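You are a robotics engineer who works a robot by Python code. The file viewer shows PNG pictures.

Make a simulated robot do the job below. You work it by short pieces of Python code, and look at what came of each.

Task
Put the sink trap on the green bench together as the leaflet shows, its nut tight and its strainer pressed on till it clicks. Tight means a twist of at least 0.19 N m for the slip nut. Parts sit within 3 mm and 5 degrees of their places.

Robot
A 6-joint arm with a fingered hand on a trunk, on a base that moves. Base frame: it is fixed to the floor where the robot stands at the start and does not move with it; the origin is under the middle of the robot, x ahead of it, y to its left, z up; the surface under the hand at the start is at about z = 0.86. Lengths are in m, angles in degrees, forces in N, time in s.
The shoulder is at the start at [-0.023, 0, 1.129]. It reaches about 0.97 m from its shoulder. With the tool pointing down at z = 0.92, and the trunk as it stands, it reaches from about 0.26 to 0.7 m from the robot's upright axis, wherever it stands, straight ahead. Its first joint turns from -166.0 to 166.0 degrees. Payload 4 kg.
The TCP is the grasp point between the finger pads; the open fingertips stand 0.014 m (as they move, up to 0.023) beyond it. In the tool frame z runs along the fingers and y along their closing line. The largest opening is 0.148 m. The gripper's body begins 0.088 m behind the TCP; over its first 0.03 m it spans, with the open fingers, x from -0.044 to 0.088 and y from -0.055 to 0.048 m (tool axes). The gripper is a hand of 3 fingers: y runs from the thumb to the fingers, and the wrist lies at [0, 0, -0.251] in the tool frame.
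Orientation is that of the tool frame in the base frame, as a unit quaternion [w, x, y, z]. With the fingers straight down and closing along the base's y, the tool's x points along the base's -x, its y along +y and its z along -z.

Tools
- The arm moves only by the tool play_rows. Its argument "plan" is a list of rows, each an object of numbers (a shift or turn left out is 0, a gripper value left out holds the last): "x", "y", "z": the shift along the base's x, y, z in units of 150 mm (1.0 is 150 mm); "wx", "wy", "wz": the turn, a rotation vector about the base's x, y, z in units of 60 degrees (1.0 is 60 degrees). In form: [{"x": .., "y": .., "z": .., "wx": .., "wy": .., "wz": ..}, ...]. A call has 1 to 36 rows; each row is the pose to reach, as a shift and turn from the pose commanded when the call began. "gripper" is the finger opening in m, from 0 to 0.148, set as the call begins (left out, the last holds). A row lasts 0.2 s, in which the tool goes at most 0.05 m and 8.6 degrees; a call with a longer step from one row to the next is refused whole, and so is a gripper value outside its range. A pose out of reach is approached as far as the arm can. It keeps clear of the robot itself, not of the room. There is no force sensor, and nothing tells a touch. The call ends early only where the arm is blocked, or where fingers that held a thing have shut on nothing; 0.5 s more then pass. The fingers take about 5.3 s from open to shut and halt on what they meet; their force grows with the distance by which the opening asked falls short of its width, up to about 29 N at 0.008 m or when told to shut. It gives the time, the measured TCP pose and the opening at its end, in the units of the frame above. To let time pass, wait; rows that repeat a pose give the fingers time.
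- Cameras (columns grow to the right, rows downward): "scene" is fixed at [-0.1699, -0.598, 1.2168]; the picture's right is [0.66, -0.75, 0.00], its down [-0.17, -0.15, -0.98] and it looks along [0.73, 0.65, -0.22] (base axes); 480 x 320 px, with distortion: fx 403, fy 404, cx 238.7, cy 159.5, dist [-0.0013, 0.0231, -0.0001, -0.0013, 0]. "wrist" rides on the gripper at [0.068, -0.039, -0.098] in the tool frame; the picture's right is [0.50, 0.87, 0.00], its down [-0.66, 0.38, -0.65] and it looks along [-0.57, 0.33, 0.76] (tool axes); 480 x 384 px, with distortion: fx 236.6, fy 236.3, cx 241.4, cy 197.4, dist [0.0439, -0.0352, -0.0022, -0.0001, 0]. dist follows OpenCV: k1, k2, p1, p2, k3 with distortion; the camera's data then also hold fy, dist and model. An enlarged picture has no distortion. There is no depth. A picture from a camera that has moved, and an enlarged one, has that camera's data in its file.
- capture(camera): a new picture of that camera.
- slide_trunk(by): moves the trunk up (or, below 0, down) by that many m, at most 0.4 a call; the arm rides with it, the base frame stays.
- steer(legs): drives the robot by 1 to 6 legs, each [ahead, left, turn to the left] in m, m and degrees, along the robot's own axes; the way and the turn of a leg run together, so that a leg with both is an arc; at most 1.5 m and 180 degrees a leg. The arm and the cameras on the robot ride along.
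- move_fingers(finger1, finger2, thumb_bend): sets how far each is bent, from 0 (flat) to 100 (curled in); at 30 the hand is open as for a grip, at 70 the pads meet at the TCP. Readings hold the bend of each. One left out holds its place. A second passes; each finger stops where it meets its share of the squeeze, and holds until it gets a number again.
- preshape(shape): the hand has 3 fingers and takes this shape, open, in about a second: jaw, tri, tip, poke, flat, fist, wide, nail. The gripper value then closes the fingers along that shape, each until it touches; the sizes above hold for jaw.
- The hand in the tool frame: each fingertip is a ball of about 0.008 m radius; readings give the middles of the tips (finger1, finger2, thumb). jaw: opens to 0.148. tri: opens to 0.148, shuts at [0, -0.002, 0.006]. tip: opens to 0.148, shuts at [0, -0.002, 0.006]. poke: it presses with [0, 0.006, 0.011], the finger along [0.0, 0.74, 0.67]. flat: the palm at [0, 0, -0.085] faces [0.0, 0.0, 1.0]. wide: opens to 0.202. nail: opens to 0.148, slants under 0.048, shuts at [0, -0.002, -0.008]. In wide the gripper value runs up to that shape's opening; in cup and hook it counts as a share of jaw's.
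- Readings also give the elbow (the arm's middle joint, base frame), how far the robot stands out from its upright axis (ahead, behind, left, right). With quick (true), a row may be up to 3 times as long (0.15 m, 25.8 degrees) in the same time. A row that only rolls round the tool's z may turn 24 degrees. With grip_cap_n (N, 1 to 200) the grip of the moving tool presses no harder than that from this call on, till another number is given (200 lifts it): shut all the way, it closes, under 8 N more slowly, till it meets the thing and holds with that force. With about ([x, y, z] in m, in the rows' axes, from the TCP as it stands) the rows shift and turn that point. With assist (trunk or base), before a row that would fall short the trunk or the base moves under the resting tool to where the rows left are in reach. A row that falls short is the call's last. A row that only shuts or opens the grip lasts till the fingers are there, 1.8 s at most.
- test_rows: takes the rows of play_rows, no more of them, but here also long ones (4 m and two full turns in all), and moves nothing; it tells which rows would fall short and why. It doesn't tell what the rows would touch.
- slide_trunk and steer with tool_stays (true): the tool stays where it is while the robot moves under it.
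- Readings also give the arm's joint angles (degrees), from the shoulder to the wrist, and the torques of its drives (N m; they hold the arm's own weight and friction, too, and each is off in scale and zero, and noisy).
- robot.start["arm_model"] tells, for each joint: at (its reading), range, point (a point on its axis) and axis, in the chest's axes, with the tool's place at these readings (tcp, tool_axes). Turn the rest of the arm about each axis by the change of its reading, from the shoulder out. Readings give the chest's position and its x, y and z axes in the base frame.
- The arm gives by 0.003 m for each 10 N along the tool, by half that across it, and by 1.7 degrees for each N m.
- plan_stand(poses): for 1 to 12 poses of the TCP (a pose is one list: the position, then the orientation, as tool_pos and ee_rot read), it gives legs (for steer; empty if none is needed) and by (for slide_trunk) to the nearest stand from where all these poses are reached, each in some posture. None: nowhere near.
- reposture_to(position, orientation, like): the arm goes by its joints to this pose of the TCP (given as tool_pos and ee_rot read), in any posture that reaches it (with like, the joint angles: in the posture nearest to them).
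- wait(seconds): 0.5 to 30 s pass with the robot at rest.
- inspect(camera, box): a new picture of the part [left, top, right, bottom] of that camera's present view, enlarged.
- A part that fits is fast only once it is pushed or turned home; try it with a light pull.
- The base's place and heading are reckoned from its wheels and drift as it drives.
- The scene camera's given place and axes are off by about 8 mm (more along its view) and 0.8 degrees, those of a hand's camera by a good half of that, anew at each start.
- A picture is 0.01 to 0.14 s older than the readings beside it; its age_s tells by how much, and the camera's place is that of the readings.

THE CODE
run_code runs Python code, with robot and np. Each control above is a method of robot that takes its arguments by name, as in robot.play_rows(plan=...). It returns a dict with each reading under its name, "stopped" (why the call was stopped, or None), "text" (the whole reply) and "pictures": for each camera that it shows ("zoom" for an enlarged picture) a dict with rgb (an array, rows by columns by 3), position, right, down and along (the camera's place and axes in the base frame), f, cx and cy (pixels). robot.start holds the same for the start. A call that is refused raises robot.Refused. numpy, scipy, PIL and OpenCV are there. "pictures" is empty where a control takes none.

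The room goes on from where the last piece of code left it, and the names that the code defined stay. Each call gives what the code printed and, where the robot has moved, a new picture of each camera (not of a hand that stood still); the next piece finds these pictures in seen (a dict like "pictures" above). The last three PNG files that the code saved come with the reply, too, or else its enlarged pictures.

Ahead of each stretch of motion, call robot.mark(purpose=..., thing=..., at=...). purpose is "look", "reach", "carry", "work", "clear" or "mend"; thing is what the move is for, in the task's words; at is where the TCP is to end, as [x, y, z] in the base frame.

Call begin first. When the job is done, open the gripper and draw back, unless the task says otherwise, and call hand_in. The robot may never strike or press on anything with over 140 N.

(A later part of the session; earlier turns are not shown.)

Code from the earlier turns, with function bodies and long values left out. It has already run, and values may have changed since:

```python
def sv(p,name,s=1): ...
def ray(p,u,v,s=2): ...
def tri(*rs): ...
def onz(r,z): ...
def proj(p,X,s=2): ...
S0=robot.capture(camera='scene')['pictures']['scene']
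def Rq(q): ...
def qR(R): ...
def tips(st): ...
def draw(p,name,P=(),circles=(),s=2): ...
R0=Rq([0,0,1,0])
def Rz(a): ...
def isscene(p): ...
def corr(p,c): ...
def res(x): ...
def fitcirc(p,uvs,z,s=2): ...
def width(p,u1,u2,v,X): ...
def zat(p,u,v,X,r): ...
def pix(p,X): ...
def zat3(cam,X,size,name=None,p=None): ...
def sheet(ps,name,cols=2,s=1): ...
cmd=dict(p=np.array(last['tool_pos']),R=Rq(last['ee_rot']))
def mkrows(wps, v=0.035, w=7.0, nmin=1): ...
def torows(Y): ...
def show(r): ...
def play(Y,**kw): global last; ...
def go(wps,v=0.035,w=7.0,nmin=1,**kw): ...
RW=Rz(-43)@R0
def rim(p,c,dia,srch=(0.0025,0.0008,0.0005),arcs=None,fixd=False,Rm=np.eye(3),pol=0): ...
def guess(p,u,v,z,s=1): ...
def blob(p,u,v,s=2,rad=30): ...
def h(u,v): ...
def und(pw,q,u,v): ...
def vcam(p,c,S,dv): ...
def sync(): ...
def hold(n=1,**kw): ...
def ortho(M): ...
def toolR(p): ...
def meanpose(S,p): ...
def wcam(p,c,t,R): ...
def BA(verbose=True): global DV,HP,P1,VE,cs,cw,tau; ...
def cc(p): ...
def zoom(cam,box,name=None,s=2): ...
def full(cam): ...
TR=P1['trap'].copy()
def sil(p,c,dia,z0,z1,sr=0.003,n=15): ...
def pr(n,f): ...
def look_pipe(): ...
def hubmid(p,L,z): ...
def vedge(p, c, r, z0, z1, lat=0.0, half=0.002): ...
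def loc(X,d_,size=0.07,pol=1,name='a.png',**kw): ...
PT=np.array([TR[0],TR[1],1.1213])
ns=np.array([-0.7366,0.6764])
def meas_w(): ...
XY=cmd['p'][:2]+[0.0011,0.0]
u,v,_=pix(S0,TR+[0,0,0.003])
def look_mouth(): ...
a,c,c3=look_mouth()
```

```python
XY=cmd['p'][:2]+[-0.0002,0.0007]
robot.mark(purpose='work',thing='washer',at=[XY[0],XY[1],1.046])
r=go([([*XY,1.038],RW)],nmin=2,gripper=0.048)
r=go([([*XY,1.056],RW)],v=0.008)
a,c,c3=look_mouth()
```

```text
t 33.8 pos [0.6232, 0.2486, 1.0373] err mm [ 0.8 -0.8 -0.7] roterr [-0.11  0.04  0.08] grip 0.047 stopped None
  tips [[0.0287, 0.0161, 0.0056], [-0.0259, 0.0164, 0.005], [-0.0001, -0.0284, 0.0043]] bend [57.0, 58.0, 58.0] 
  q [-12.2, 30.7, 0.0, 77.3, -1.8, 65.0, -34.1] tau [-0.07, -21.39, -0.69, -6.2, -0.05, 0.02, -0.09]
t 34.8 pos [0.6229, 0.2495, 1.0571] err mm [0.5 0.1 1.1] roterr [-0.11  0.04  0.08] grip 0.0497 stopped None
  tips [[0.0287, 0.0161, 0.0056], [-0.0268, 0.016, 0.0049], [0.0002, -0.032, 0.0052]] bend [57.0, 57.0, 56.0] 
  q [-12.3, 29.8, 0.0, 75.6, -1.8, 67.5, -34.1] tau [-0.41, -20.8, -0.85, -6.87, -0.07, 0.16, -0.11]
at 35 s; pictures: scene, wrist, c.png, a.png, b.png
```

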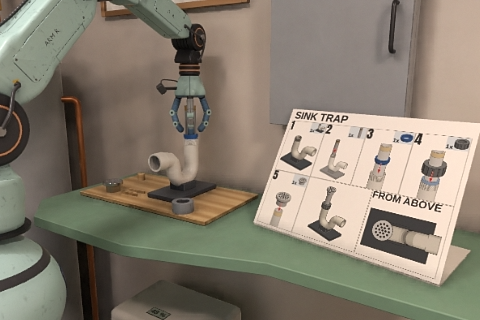

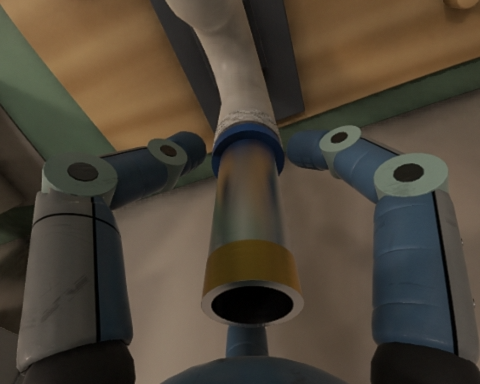

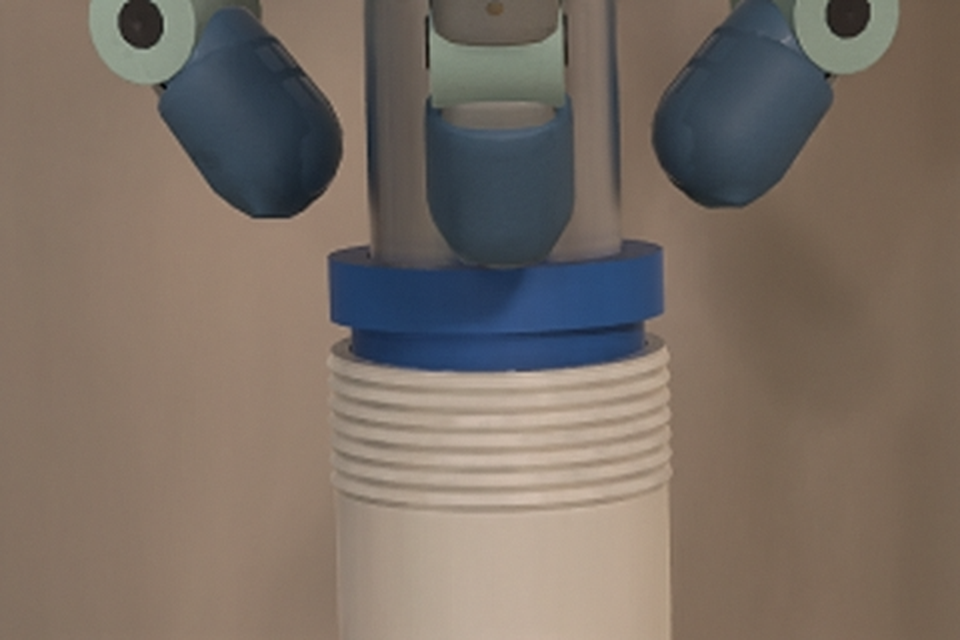

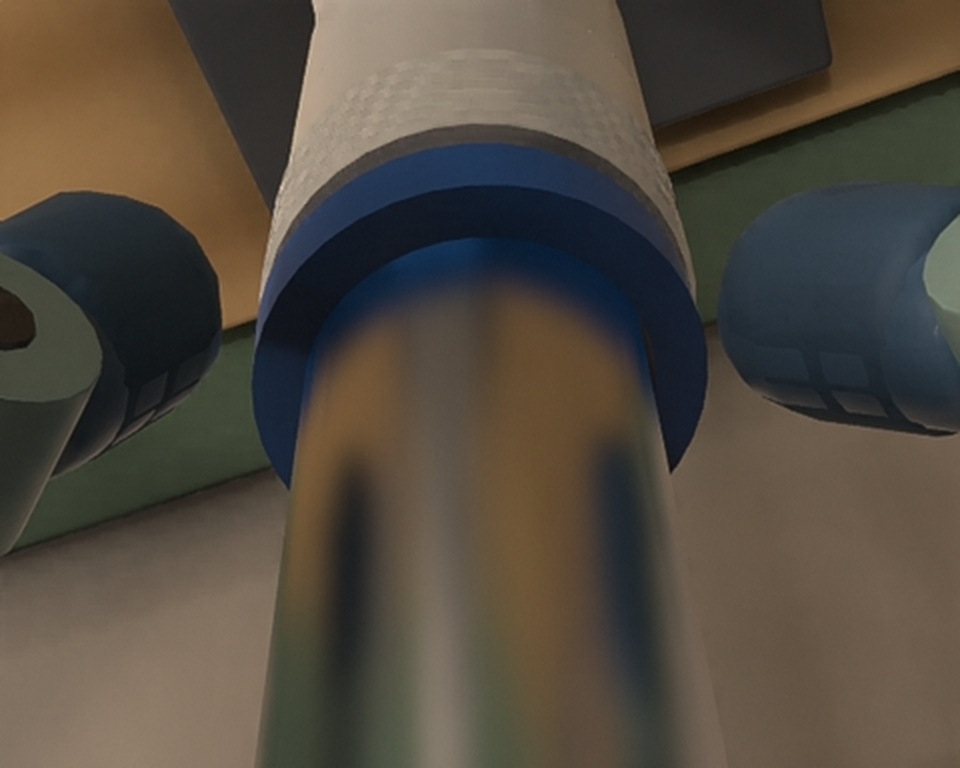

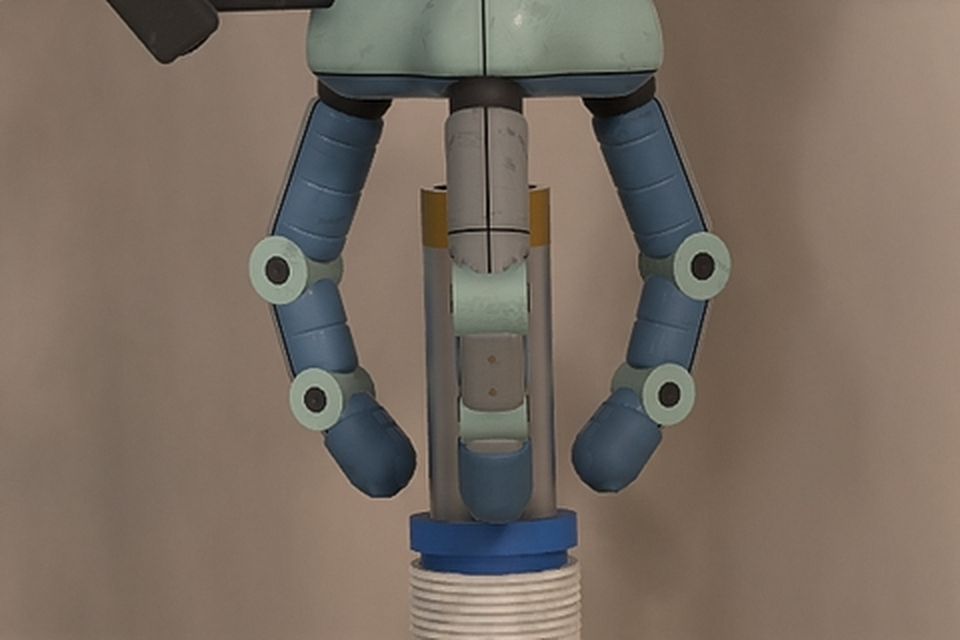

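```python
r=hold(1,gripper=0.031,grip_cap_n=200)
XY=cmd['p'][:2]+[-0.0002,0.0005]
r=go([([*XY,1.042],RW)],v=0.003)
a,c,c3=look_mouth()
```

```text
t 36.9 pos [0.6225, 0.2496, 1.0567] err mm [0.1 0.2 0.7] roterr [-0.11  0.04  0.08] grip 0.033 stopped None
  tips [[0.02, 0.0103, 0.0043], [-0.0191, 0.0115, 0.0046], [0.0006, -0.0219, 0.0054]] bend [63.0, 63.0, 61.0] 
  q [-12.3, 29.7, 0.0, 75.7, -1.7, 67.4, -34.1] tau [0.97, -21.36, -1.02, -6.09, -0.31, 0.24, -0.08]
t 38.6 pos [0.6215, 0.2497, 1.0505] err mm [-0.7 -0.2  8.5] roterr [ 0.13 -0.3  -0.07] grip 0.0346 stopped None
  tips [[0.0182, 0.0111, 0.0036], [-0.0176, 0.011, 0.0042], [0.0001, -0.0208, 0.0041]] bend [64.0, 64.0, 61.0] 
  q [-12.3, 29.9, 0.0, 76.4, -1.6, 66.2, -34.2] tau [1.66, -8.67, -0.98, 0.34, -0.47, 0.84, -0.12]
at 39 s; pictures: scene, wrist, c.png, a.png, b.png
```

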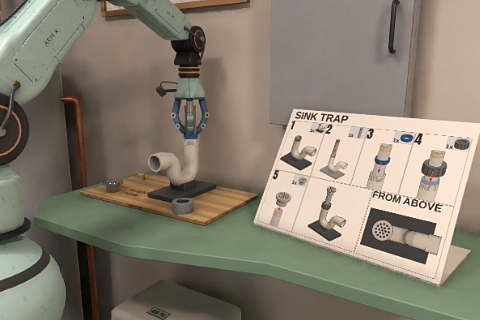

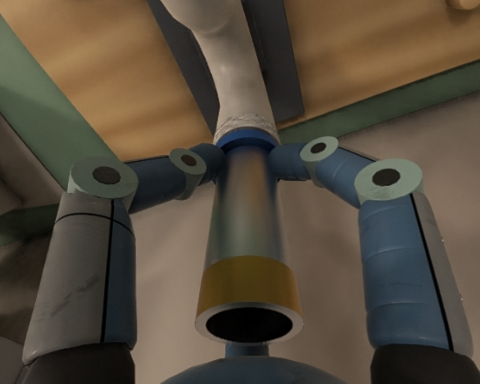

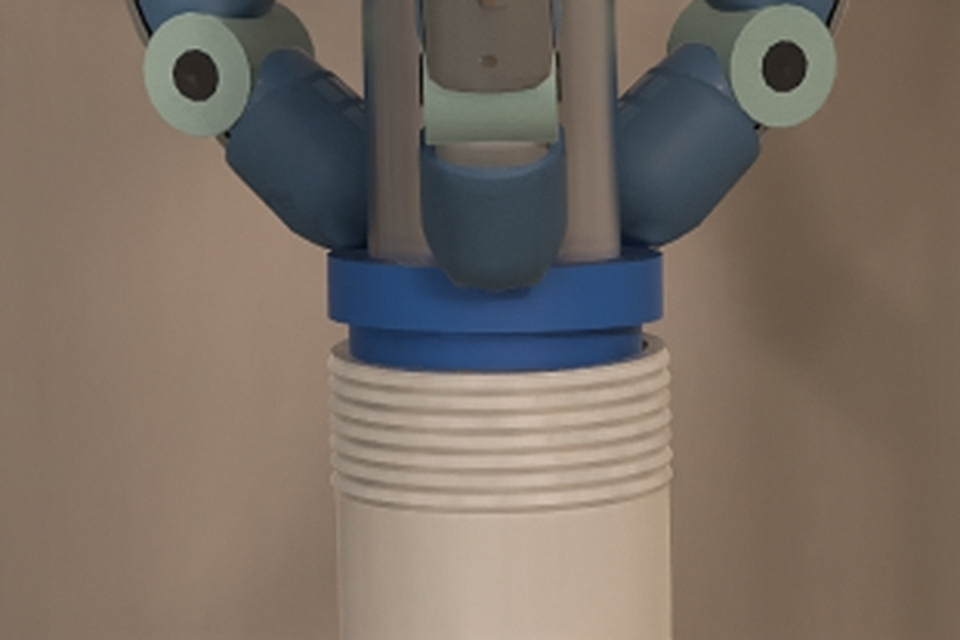

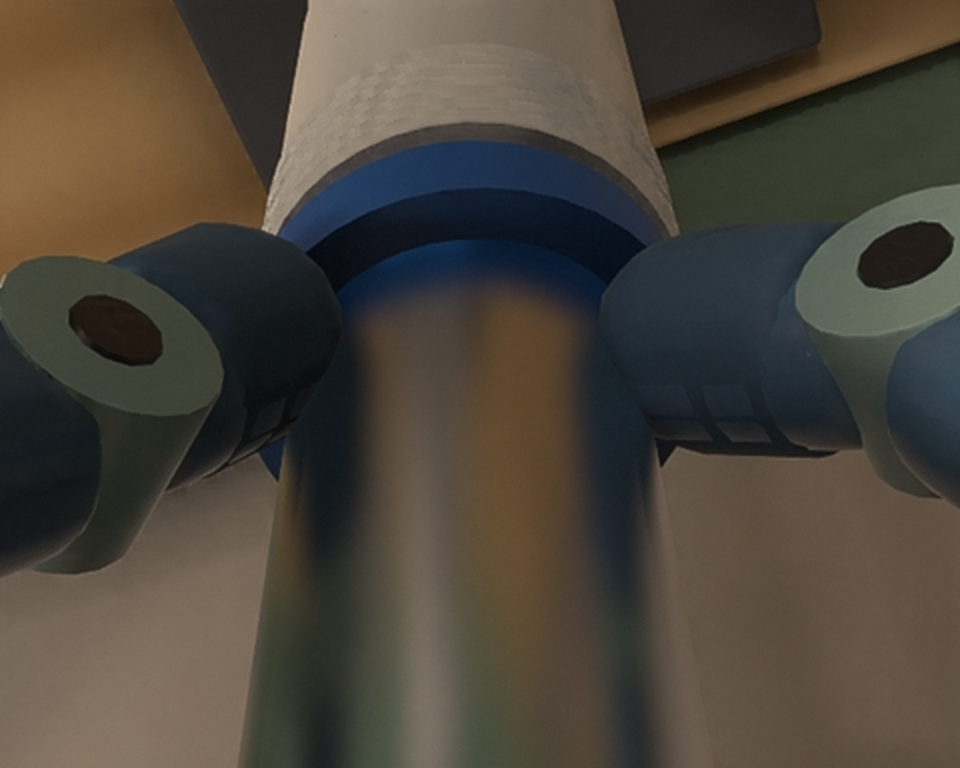

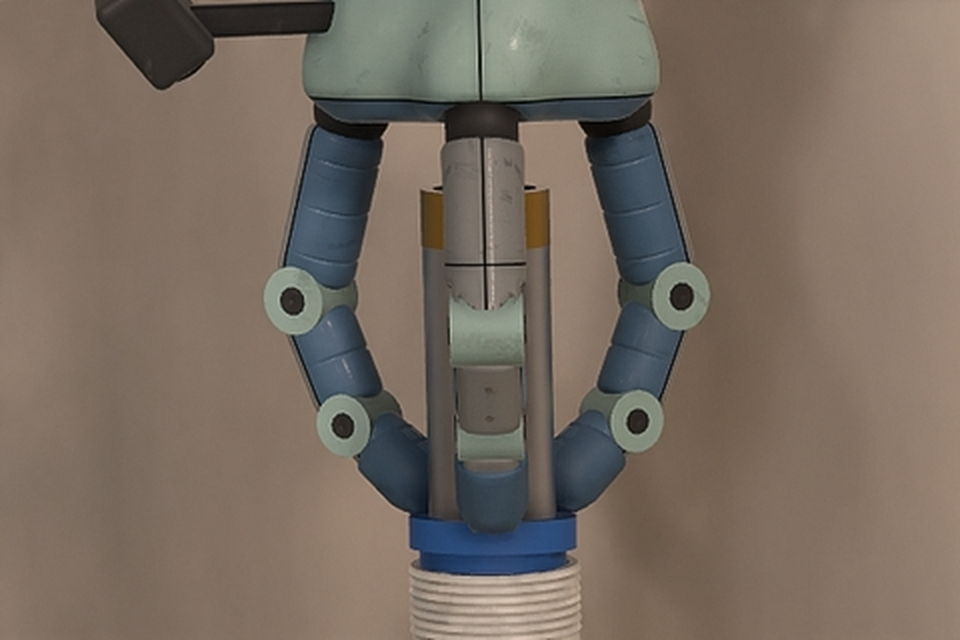

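```python
robot.mark(purpose='mend',thing='washer',at=[0.6226,0.2507,1.037])
XY=np.array([0.6226,0.2506])
r=go([([*cmd['p'][:2],1.053],RW)],v=0.006)
r=hold(1,gripper=0.051)
r=go([([*XY,1.0405],RW)],v=0.006)
def handoff():
    # hand axis minus tailpiece axis, from the gold band's edge in the wrist camera
    a=zat3('wrist',[TR[0],TR[1],1.10],0.06)
    s=sil(a,TR,0.0319,1.085,1.10,sr=0.004,n=9);q=cc(a)
    Dd=np.linalg.norm((TR-q['position'])[:2]);v=(TR-q['position'])[:2]/Dd
    c=q['position'][:2]+(v*Dd+s['n']*s['off'])*0.0319/s['d']
    t,R=a['pose'];print('pipe',c,'hand-pipe mm',(t[:2]-c)*1000,s['d'],s['ok']);return t[:2]-c
handoff();a,c,c3=look_mouth()
```

```text
t 39.7 pos [0.6201, 0.2486, 1.0535] err mm [-2.1 -1.3  0.5] roterr [-0.11  0.04  0.08] grip 0.0327 stopped None
  tips [[0.018, 0.0115, 0.0043], [-0.0176, 0.011, 0.0042], [-0.0002, -0.0204, 0.0049]] bend [63.0, 64.0, 62.0] 
  q [-12.2, 29.7, 0.0, 76.3, -1.7, 66.8, -34.2] tau [1.16, -20.88, -0.82, -5.55, -0.47, 0.43, -0.1]
t 40.9 pos [0.6197, 0.2481, 1.0533] err mm [-2.5 -1.8  0.3] roterr [-0.11  0.04  0.08] grip 0.051 stopped None
  tips [[0.0289, 0.0173, 0.0056], [-0.0288, 0.016, 0.0057], [0.0006, -0.0328, 0.0057]] bend [56.0, 57.0, 56.0] 
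  q [-12.2, 29.7, 0.0, 76.4, -1.8, 66.8, -34.2] tau [0.07, -20.89, -0.76, -6.54, -0.09, 0.07, -0.06]
t 41.9 pos [0.6214, 0.2497, 1.0409] err mm [-1.2 -0.9  0.4] roterr [-0.17  0.19  0.08] grip 0.0514 stopped None
  tips [[0.0289, 0.0173, 0.0056], [-0.0288, 0.016, 0.0057], [0.0006, -0.0328, 0.0057]] bend [56.0, 57.0, 56.0] 
  q [-12.3, 30.5, 0.0, 77.0, -1.8, 65.4, -34.1] tau [0.33, -21.81, -0.95, -6.32, -0.09, 0.01, -0.1]
pipe [0.6228 0.2516] hand-pipe mm [-1.032  -1.5767] 0.03163935568492562 1.0
at 42 s; pictures: scene, wrist, c.png, a.png, b.png
```

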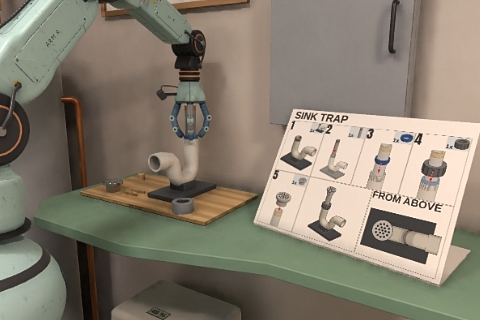

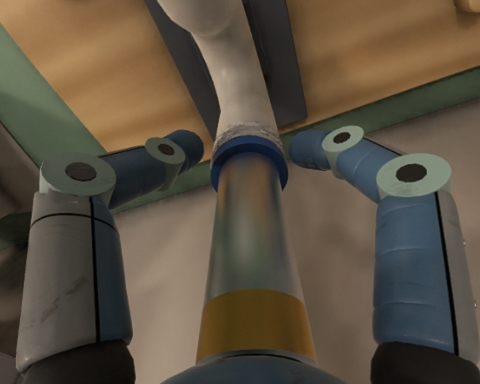

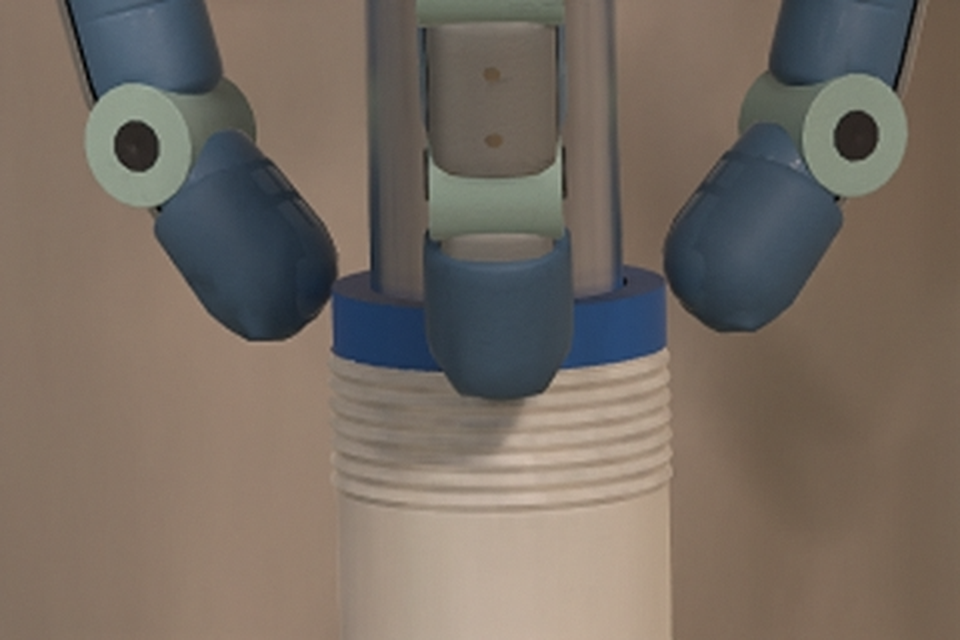

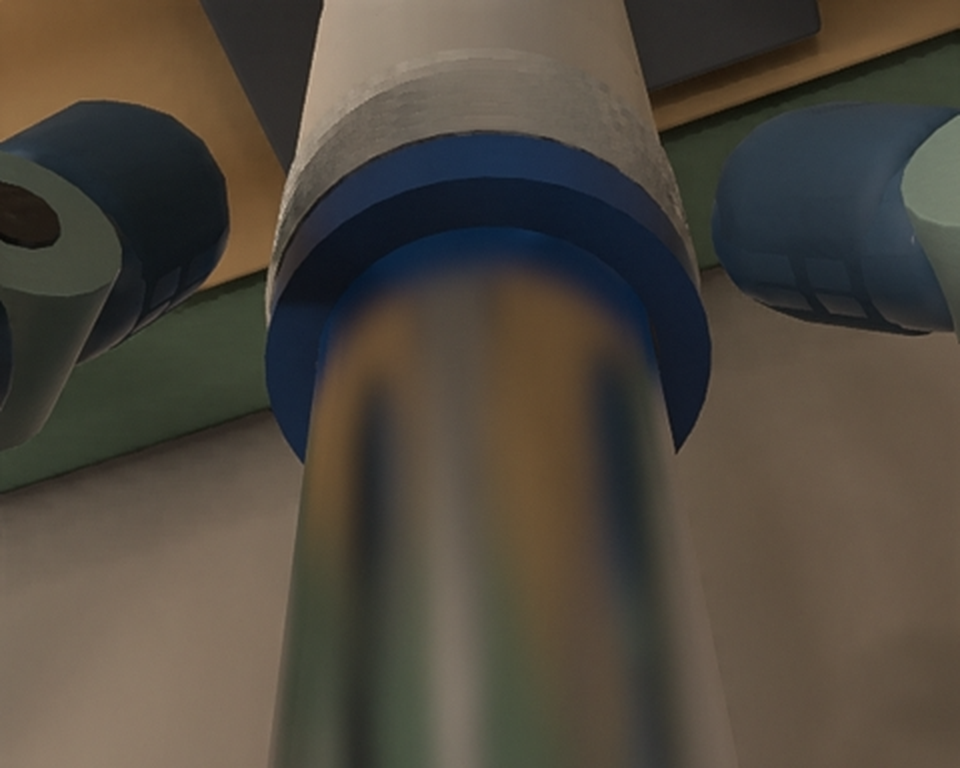

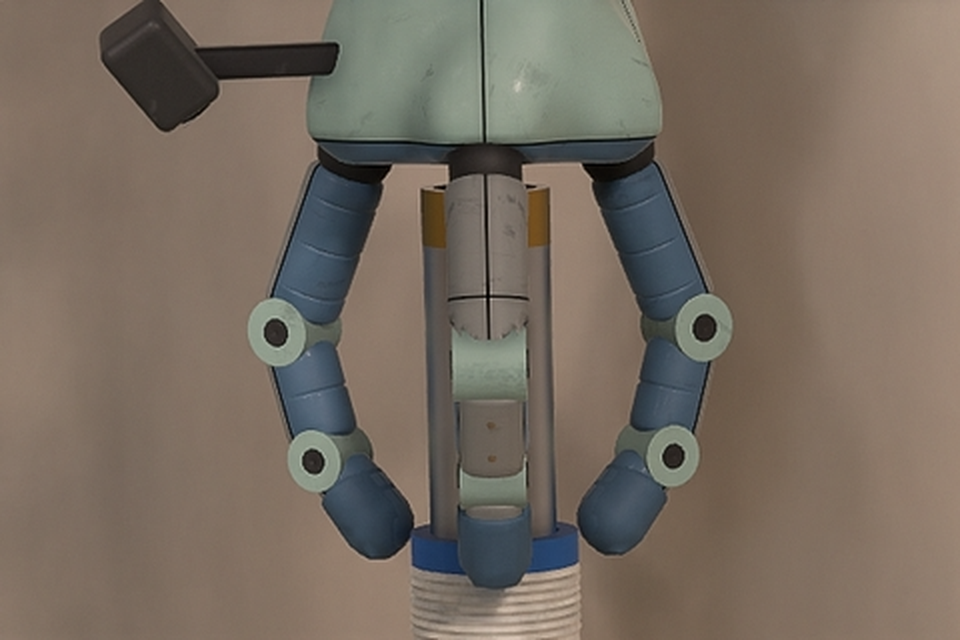

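```python
print('washer top',zat(c3,498,284,TR,0),'shoulder',zat(c3,500,346,TR,0))
NU=P1['nut'].copy();RN=Rz(10)@R0
robot.mark(purpose='reach',thing='slip nut',at=[NU[0],NU[1],0.898])
XY=cmd['p'][:2]+[0.0005,0.001]
r=go([([*XY,1.10],RW),([*XY,1.146],Rz(-38)@R0),([0.58,0.205,1.16],Rz(-20)@R0),([0.495,0.135,1.08],RN),([NU[0],NU[1],0.99],RN),([NU[0],NU[1],0.925],RN)],v=0.033,gripper=0.07)
f,p=loc(NU,0.033,size=0.08)
zat3('scene',NU+[0,0,0.03],0.22,'b.png',p=S0);c=zat3('scene',TR+[0,0,0.04],0.2,'c.png',p=S0);Cw=c
```

```text
washer top 1.0343261880247403 shoulder 1.0263308921692005
t 46.6 pos [0.4757, 0.1286, 0.9265] err mm [-1.3  0.1  1.5] roterr [0.11 0.01 0.1 ] grip 0.071 stopped None
  tips [[0.037, 0.0209, 0.0059], [-0.0366, 0.0212, 0.006], [0.0, -0.043, 0.0065]] bend [51.0, 51.0, 51.0] 
  q [0.3, 20.3, 0.0, 118.7, 0.3, 33.7, -100.6] tau [0.88, -15.99, -0.69, -5.1, -0.07, 0.16, -0.16]
centre [0.4767 0.1278 0.8978] d 32.82 inl 0.98 tcp [0.476  0.1285 0.9262] rel mm [  0.69  -0.75 -28.38]
at 47 s; pictures: scene, wrist, a.png, b.png, c.png
```

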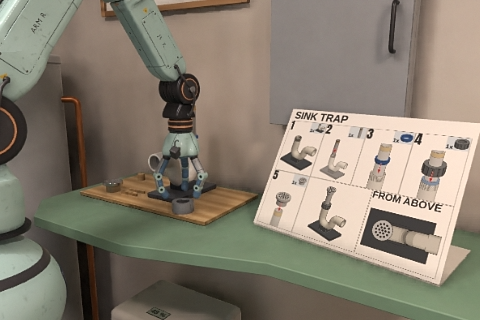

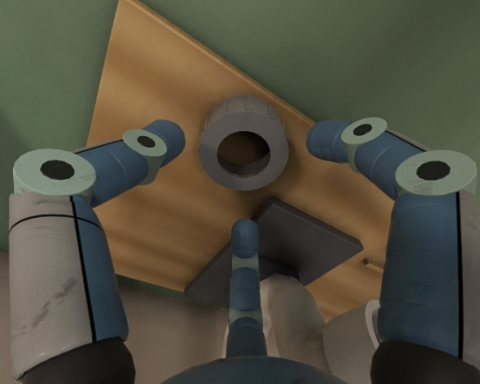

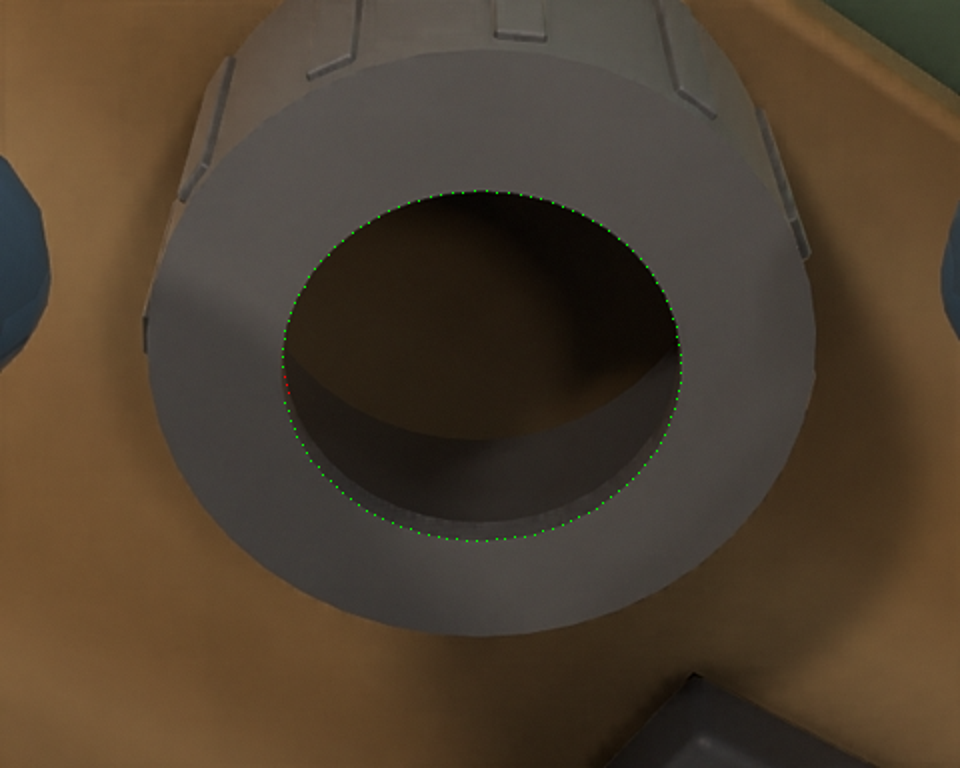

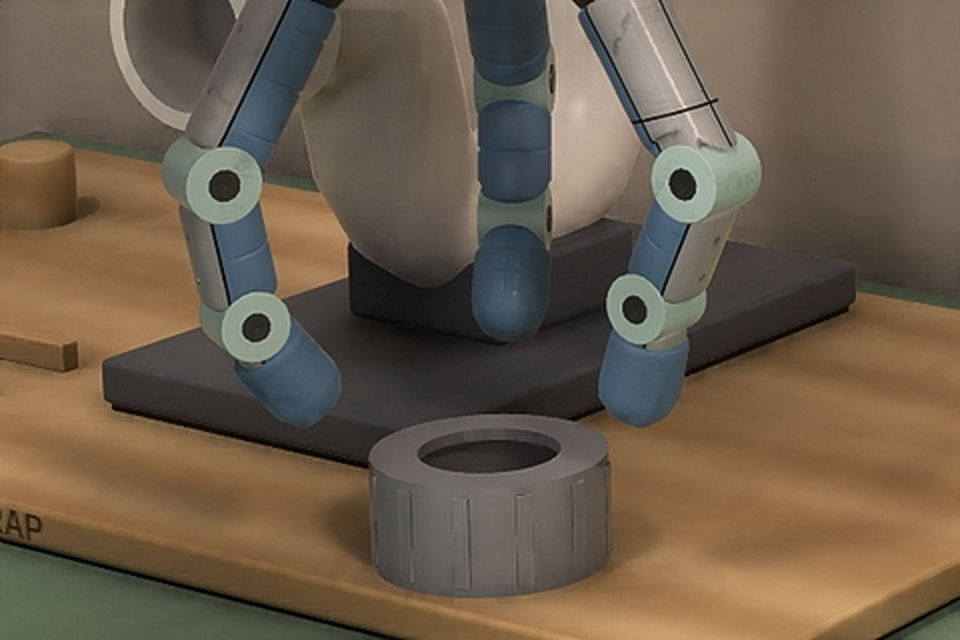

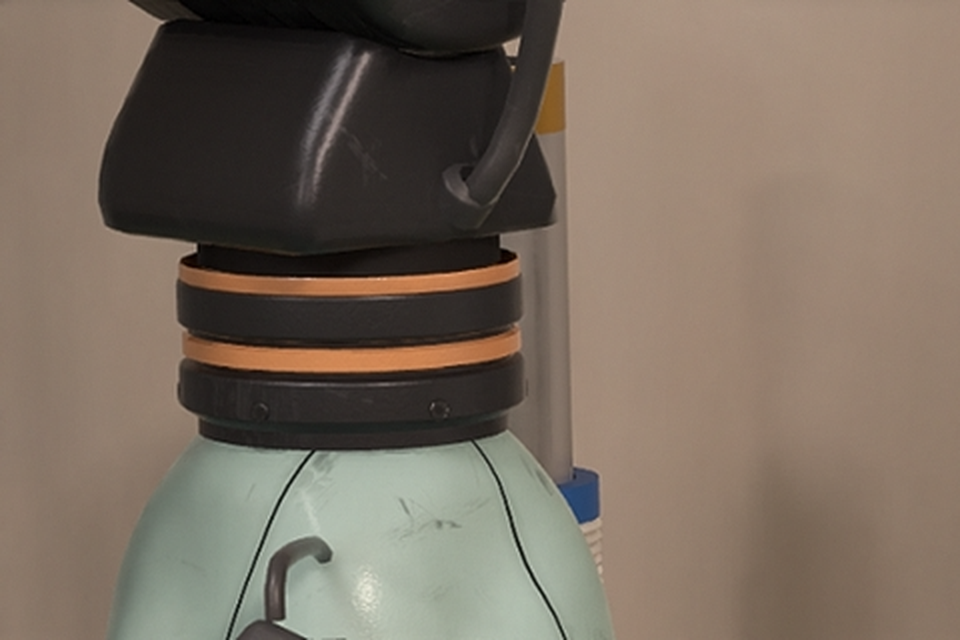

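```python
XY=cmd['p'][:2]+[0.0006,-0.0006]
r=go([([*XY,0.912],RN),([*XY,0.897],RN)],v=0.011,gripper=0.066)
f,p=loc(NU,0.033,size=0.08)
if np.linalg.norm((f['c']-p['pose'][0])[:2])<0.002:
    r=hold(1,gripper=0.0,grip_cap_n=12)
    f,p=loc(NU,0.033,size=0.1)
zat3('scene',NU+[0,0,0.01],0.12,'b.png',p=S0);
```

```text
t 47.8 pos [0.4776, 0.1275, 0.8974] err mm [ 0.  -0.4  0.4] roterr [0.11 0.01 0.1 ] grip 0.064 stopped None
  tips [[0.0349, 0.02, 0.0066], [-0.0353, 0.0199, 0.0061], [-0.0001, -0.041, 0.0065]] bend [52.0, 52.0, 53.0] 
  q [0.4, 24.0, 0.0, 118.9, 0.3, 29.7, -100.7] tau [1.18, -16.38, -0.86, -3.78, -0.05, 0.01, -0.07]
centre [0.4771 0.128  0.8978] d 32.78 inl 1.0 tcp [0.4775 0.1282 0.8973] rel mm [-0.37 -0.29  0.5 ]
t 49.1 pos [0.4775, 0.1273, 0.8972] err mm [-0.1 -0.6  0.2] roterr [0.11 0.01 0.1 ] grip 0.0488 stopped None
  tips [[0.0282, 0.0161, 0.0061], [-0.0287, 0.0168, 0.0058], [-0.0002, -0.0327, 0.0055]] bend [57.0, 56.0, 57.0] 
  q [0.4, 24.0, 0.0, 119.0, 0.3, 29.7, -100.7] tau [0.49, -17.01, -0.74, -4.18, -0.1, 0.04, -0.06]
centre [0.4776 0.129  0.8978] d 32.96 inl 1.0 tcp [0.4774 0.1281 0.8971] rel mm [0.24 0.91 0.7 ]
at 49 s; pictures: scene, wrist, a.png, b.png
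```

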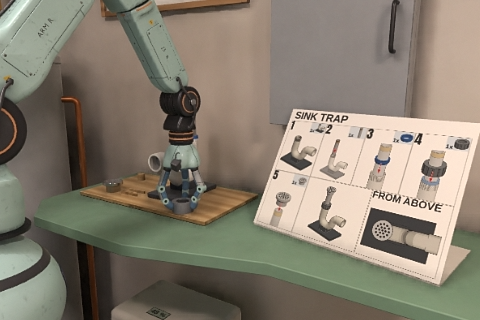

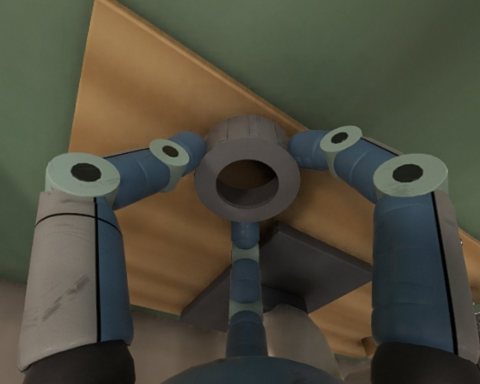

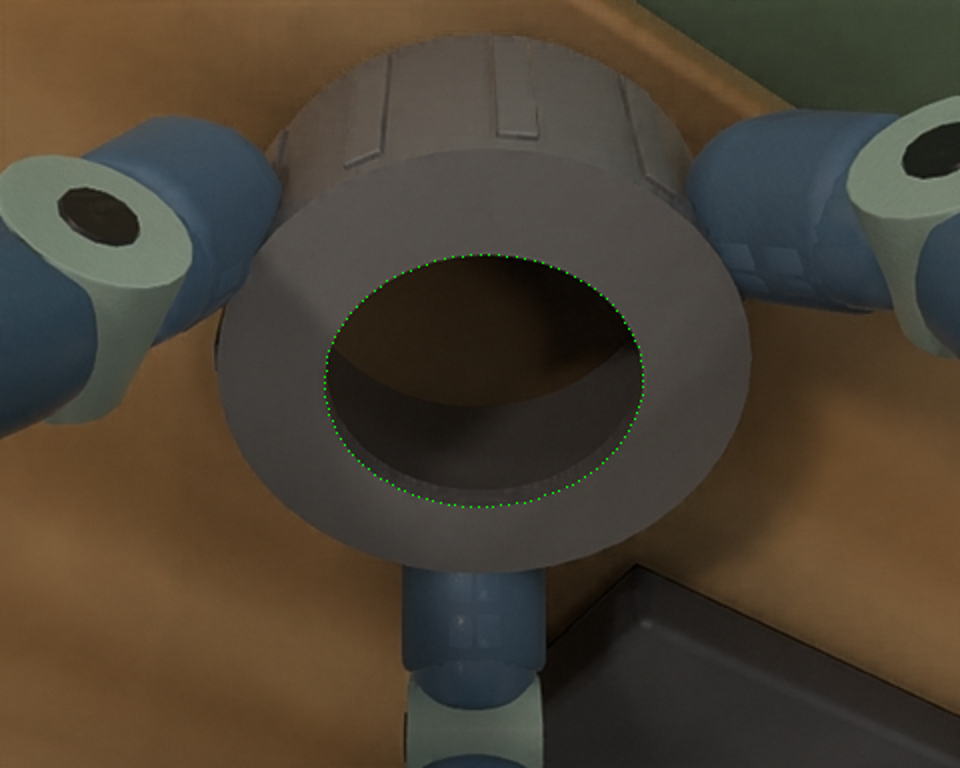

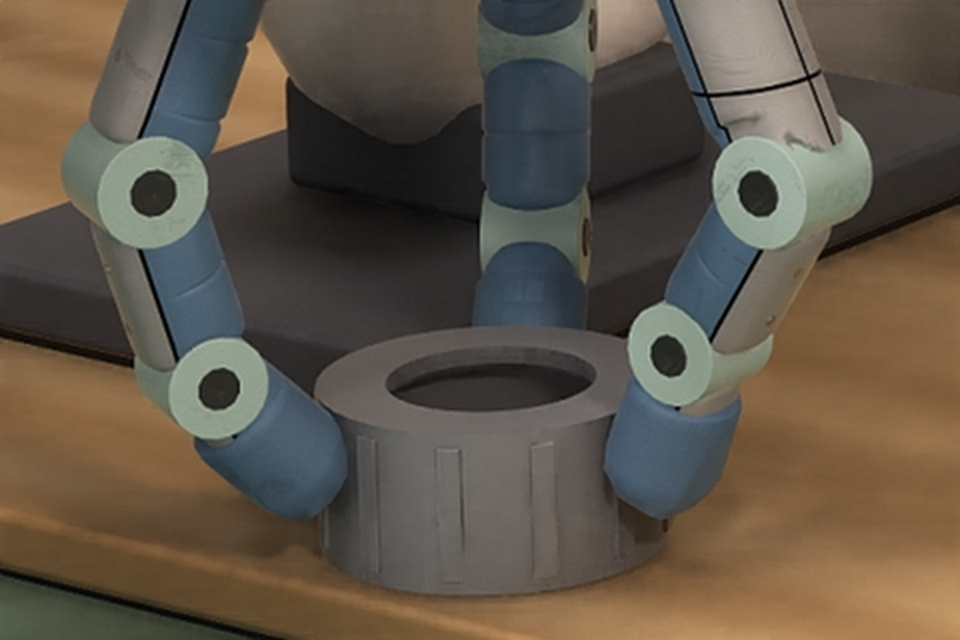

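```python
RS=Rz(77)@R0
robot.mark(purpose='carry',thing='slip nut',at=[TR[0],TR[1],1.045])
XY2=TR[:2]+[0.0012,0.0]
wps=[([*XY,0.93],RN),([0.478,0.126,1.04],Rz(15)@R0),([0.53,0.17,1.16],Rz(50)@R0),([0.605,0.237,1.178],Rz(73)@R0),([*XY2,1.160],RS),([*XY2,1.152],RS)]
Y=mkrows(wps,v=0.03);Y=np.r_[Y,[Y[-1]+[0,0,-d,0,0,0] for d in (0.007,0.014,0.02,0.024)]];print(len(Y),robot.test_rows(plan=torows(Y))['text'])
r=play(Y)
a=zat3('wrist',PT+[0,0,0.0],0.09,'a.png');c=zat3('scene',PT+[0,0,0.0],0.12,'b.png',p=S0);zat3('scene',TR+[0,0,0.01],0.1,'c.png',p=S0);
```

```text
23 every row is in reach
fingertips at the last pose, as now bent (base frame): [[0.601, 0.227, 1.122], [0.613, 0.283, 1.122], [0.654, 0.244, 1.122]]
t 54.2 pos [0.6226, 0.2495, 1.1302] err mm [-0.7 -1.9  2.2] roterr [ 0.02  0.16 -0.24] grip 0.0488 stopped None
  tips [[0.0282, 0.0161, 0.0061], [-0.0287, 0.0168, 0.0058], [-0.0002, -0.0327, 0.0055]] bend [57.0, 56.0, 57.0] 
  q [-12.5, 27.4, 0.0, 67.6, -1.7, 77.9, -154.1] tau [0.16, -21.33, -0.98, -6.39, -0.1, -0.03, -0.1]
at 54 s; pictures: scene, wrist, a.png, b.png, c.png
```

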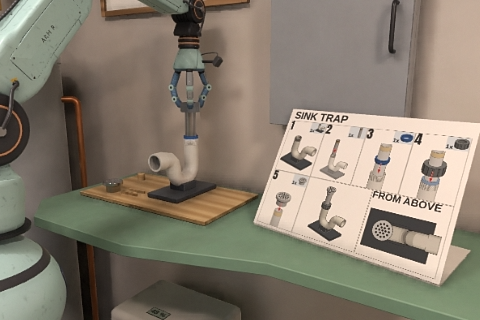

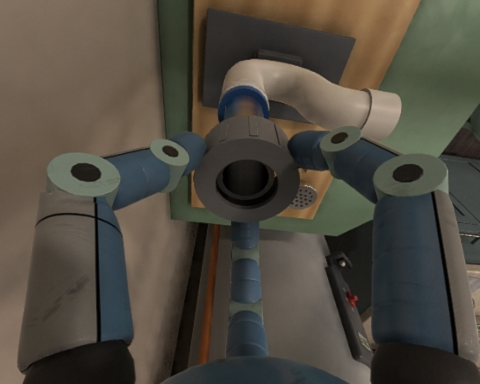

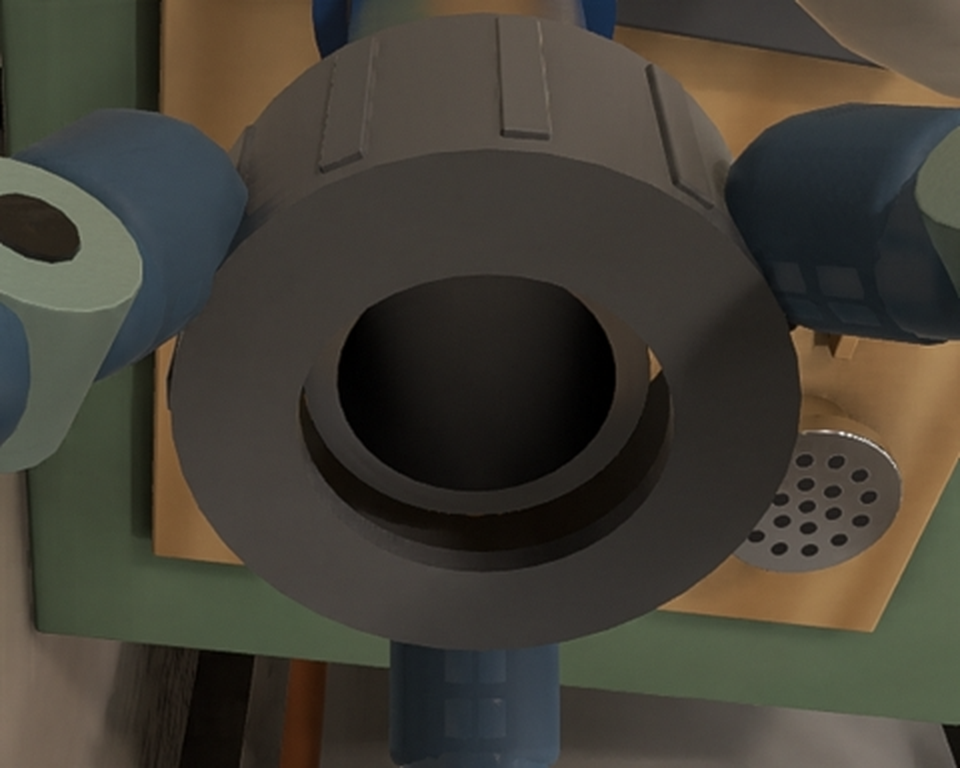

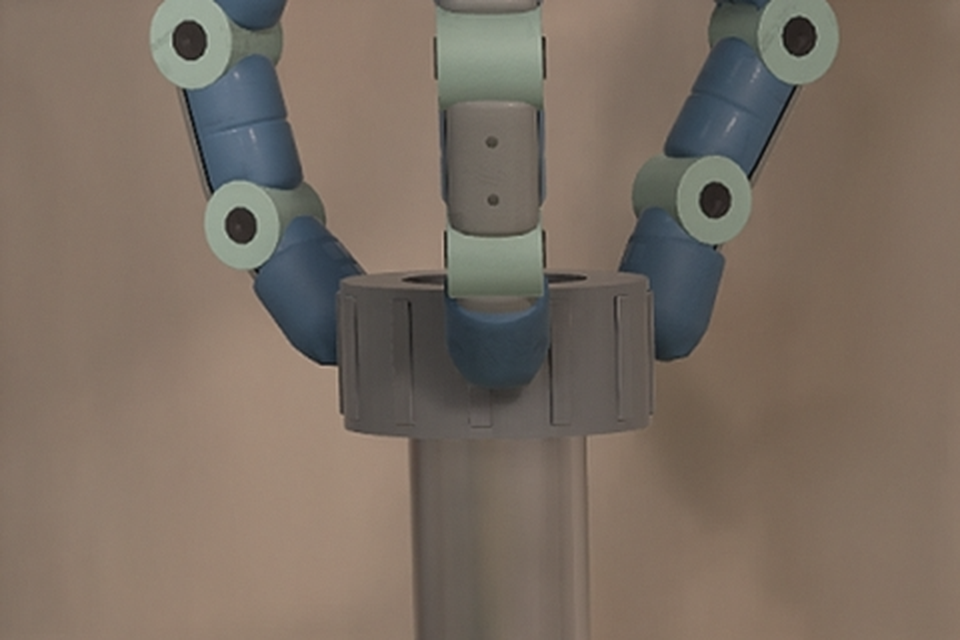

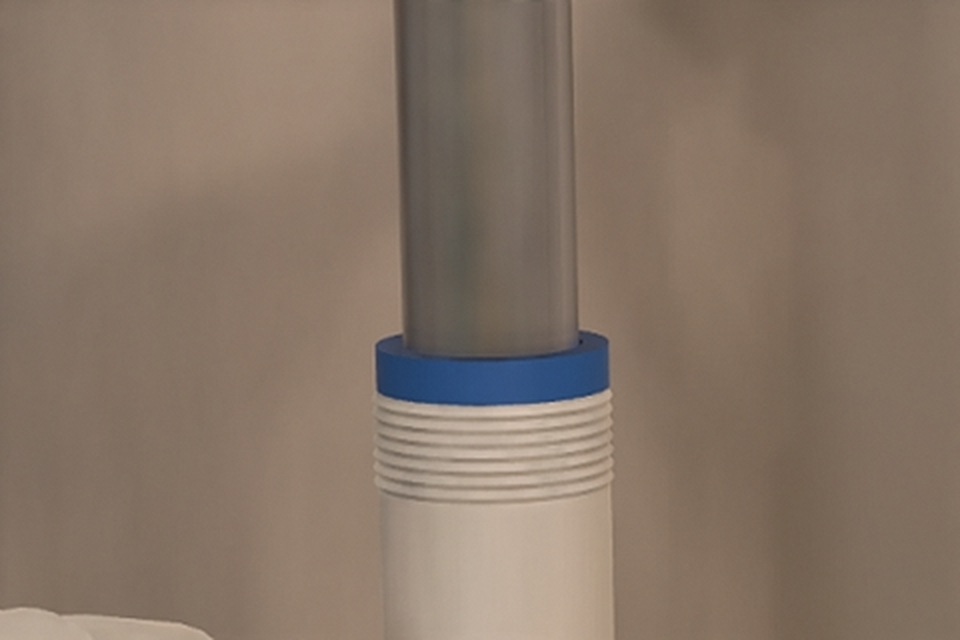

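```python
def byd(p,f,dtrue):
    o=cc(p)['position'];return o+(f['c']-o)*dtrue/f['d']
def meas_n():
    a=zat3('wrist',PT+[0,0,0.004],0.075);c=zat3('scene',PT,0.12,'b.png',p=S0);t,R=a['pose']
    f1=rim(a,PT,0.0258,arcs=[(-10,225)],pol=1,srch=(0.002,0.001,0.0005))
    f2=rim(a,t+[-0.0005,0.0005,0.001],0.0328,srch=(0.0015,0.0008,0.0005))
    f3=rim(a,f2['c'],0.0553,srch=(0.0015,0.0008,0.0005))
    p1=byd(a,f1,0.02575);p2=byd(a,f2,0.0328)
    print('pipe',f1['c'],f1['d'],p1,'\nnut',f2['c'],f2['d'],p2,f3['c'],f3['d'],'\ntcp',t)
    n=np.cross([0,0,1],t-cc(a)['position'])[:2];n/=np.linalg.norm(n)
    s1=sil(c,TR,0.0319,1.075,1.095);s2=sil(c,TR,0.0553,t[2]-0.0245,t[2]-0.0235,n=5)
    d=np.linalg.solve([n,ns],[(f2['c']-f1['c'])[:2]@n,s2['off']-s1['off']]);print('wrist',(p2-p1)*1000,'joint',d*1000,s1['off'],s2['off'],s2['d'])
    sheet([f1['im'],f2['im'],f3['im']],'a.png',cols=3);return d,R.T@(p2-t)
d,nut_t=meas_n();print(nut_t)
```

```text
pipe [0.623  0.2516 1.1213] 0.02591119069983184 [0.6232 0.2512 1.122 ] 
nut [0.6227 0.2503 1.1305] 0.03285058661014132 [0.6228 0.2502 1.1306] [0.6227 0.2503 1.1305] 0.05463881934235684 
tcp [0.6233 0.2498 1.1295]
wrist [-0.3666 -0.9313  8.6415] joint [-0.3902 -0.8685] -0.0001249999999999999 -0.00042500000000000003 0.05525001397976823
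[-0.0003  0.0006 -0.0011]
at 54 s; pictures: b.png, a.png
```

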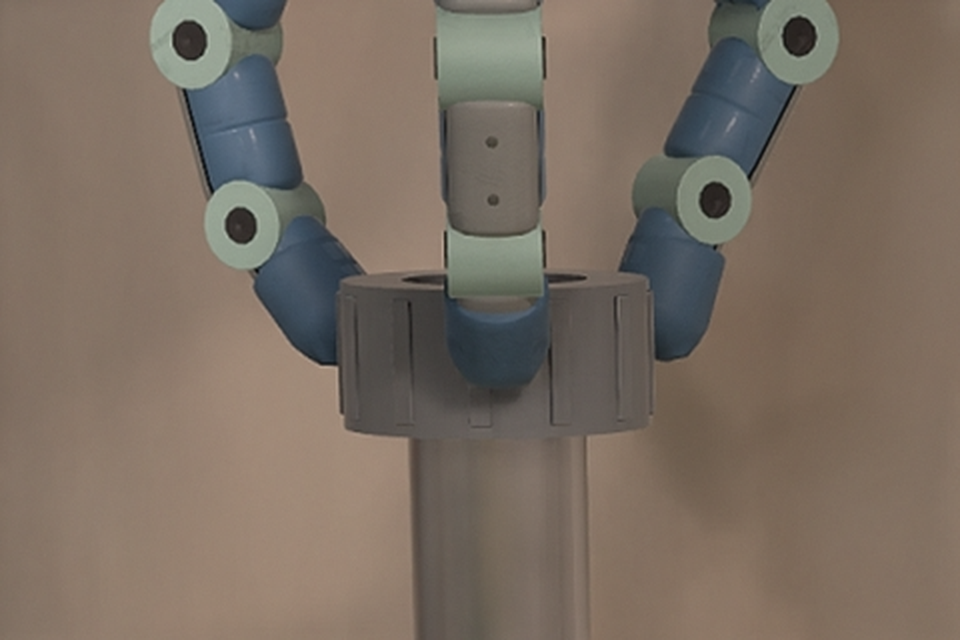

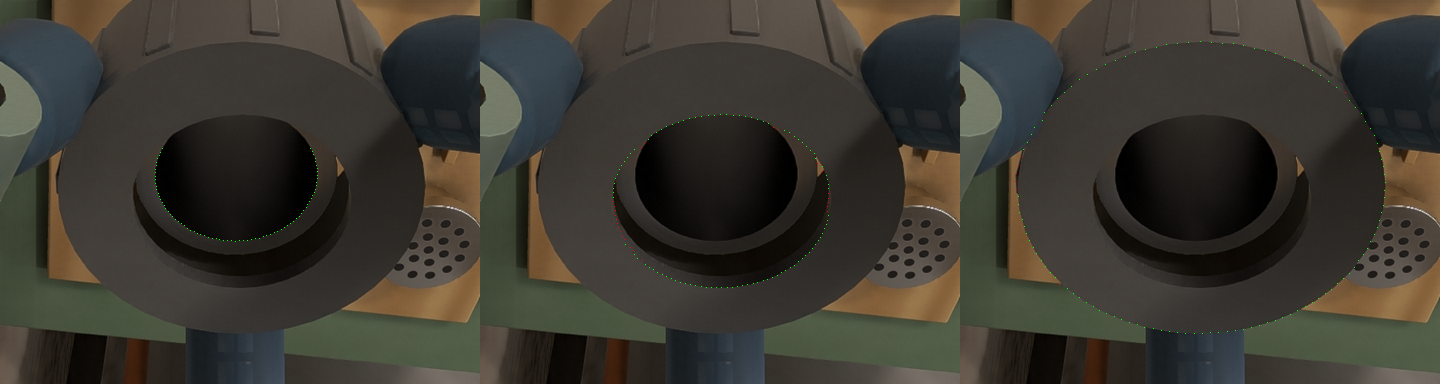

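```python
r=play(np.array([[0.0004,0.0007,z,0,0,0] for z in (-0.001,-0.003,-0.005,-0.007,-0.009,-0.011)]))
d,nut_t2=meas_n();print(nut_t2)
```

```text
t 55.7 pos [0.6246, 0.2514, 1.1184] err mm [ 0.9 -0.7  1.4] roterr [ 0.02  0.16 -0.24] grip 0.0489 stopped None
  tips [[0.0282, 0.0161, 0.0061], [-0.0289, 0.0159, 0.0054], [-0.0002, -0.0327, 0.0055]] bend [57.0, 57.0, 57.0] 
  q [-12.6, 27.9, 0.0, 68.7, -1.7, 76.4, -154.0] tau [0.03, -21.01, -0.92, -6.61, -0.08, -0.08, -0.07]
pipe [0.6231 0.2521 1.1213] 0.02580422357357205 [0.6232 0.252  1.1215] 
nut [0.6226 0.2537 1.119 ] 0.032739960177359945 [0.6225 0.2538 1.1189] [0.6235 0.2525 1.119 ] 0.05470781143149505 
tcp [0.624  0.2521 1.118 ]
wrist [-0.6446  1.8606 -2.6348] joint [-0.2173  0.6135] -0.0001250000000000001 0.0004500000000000001 0.05420030755490102
[-0.0013  0.0019 -0.0008]
at 56 s; pictures: scene, wrist, b.png, a.png
```

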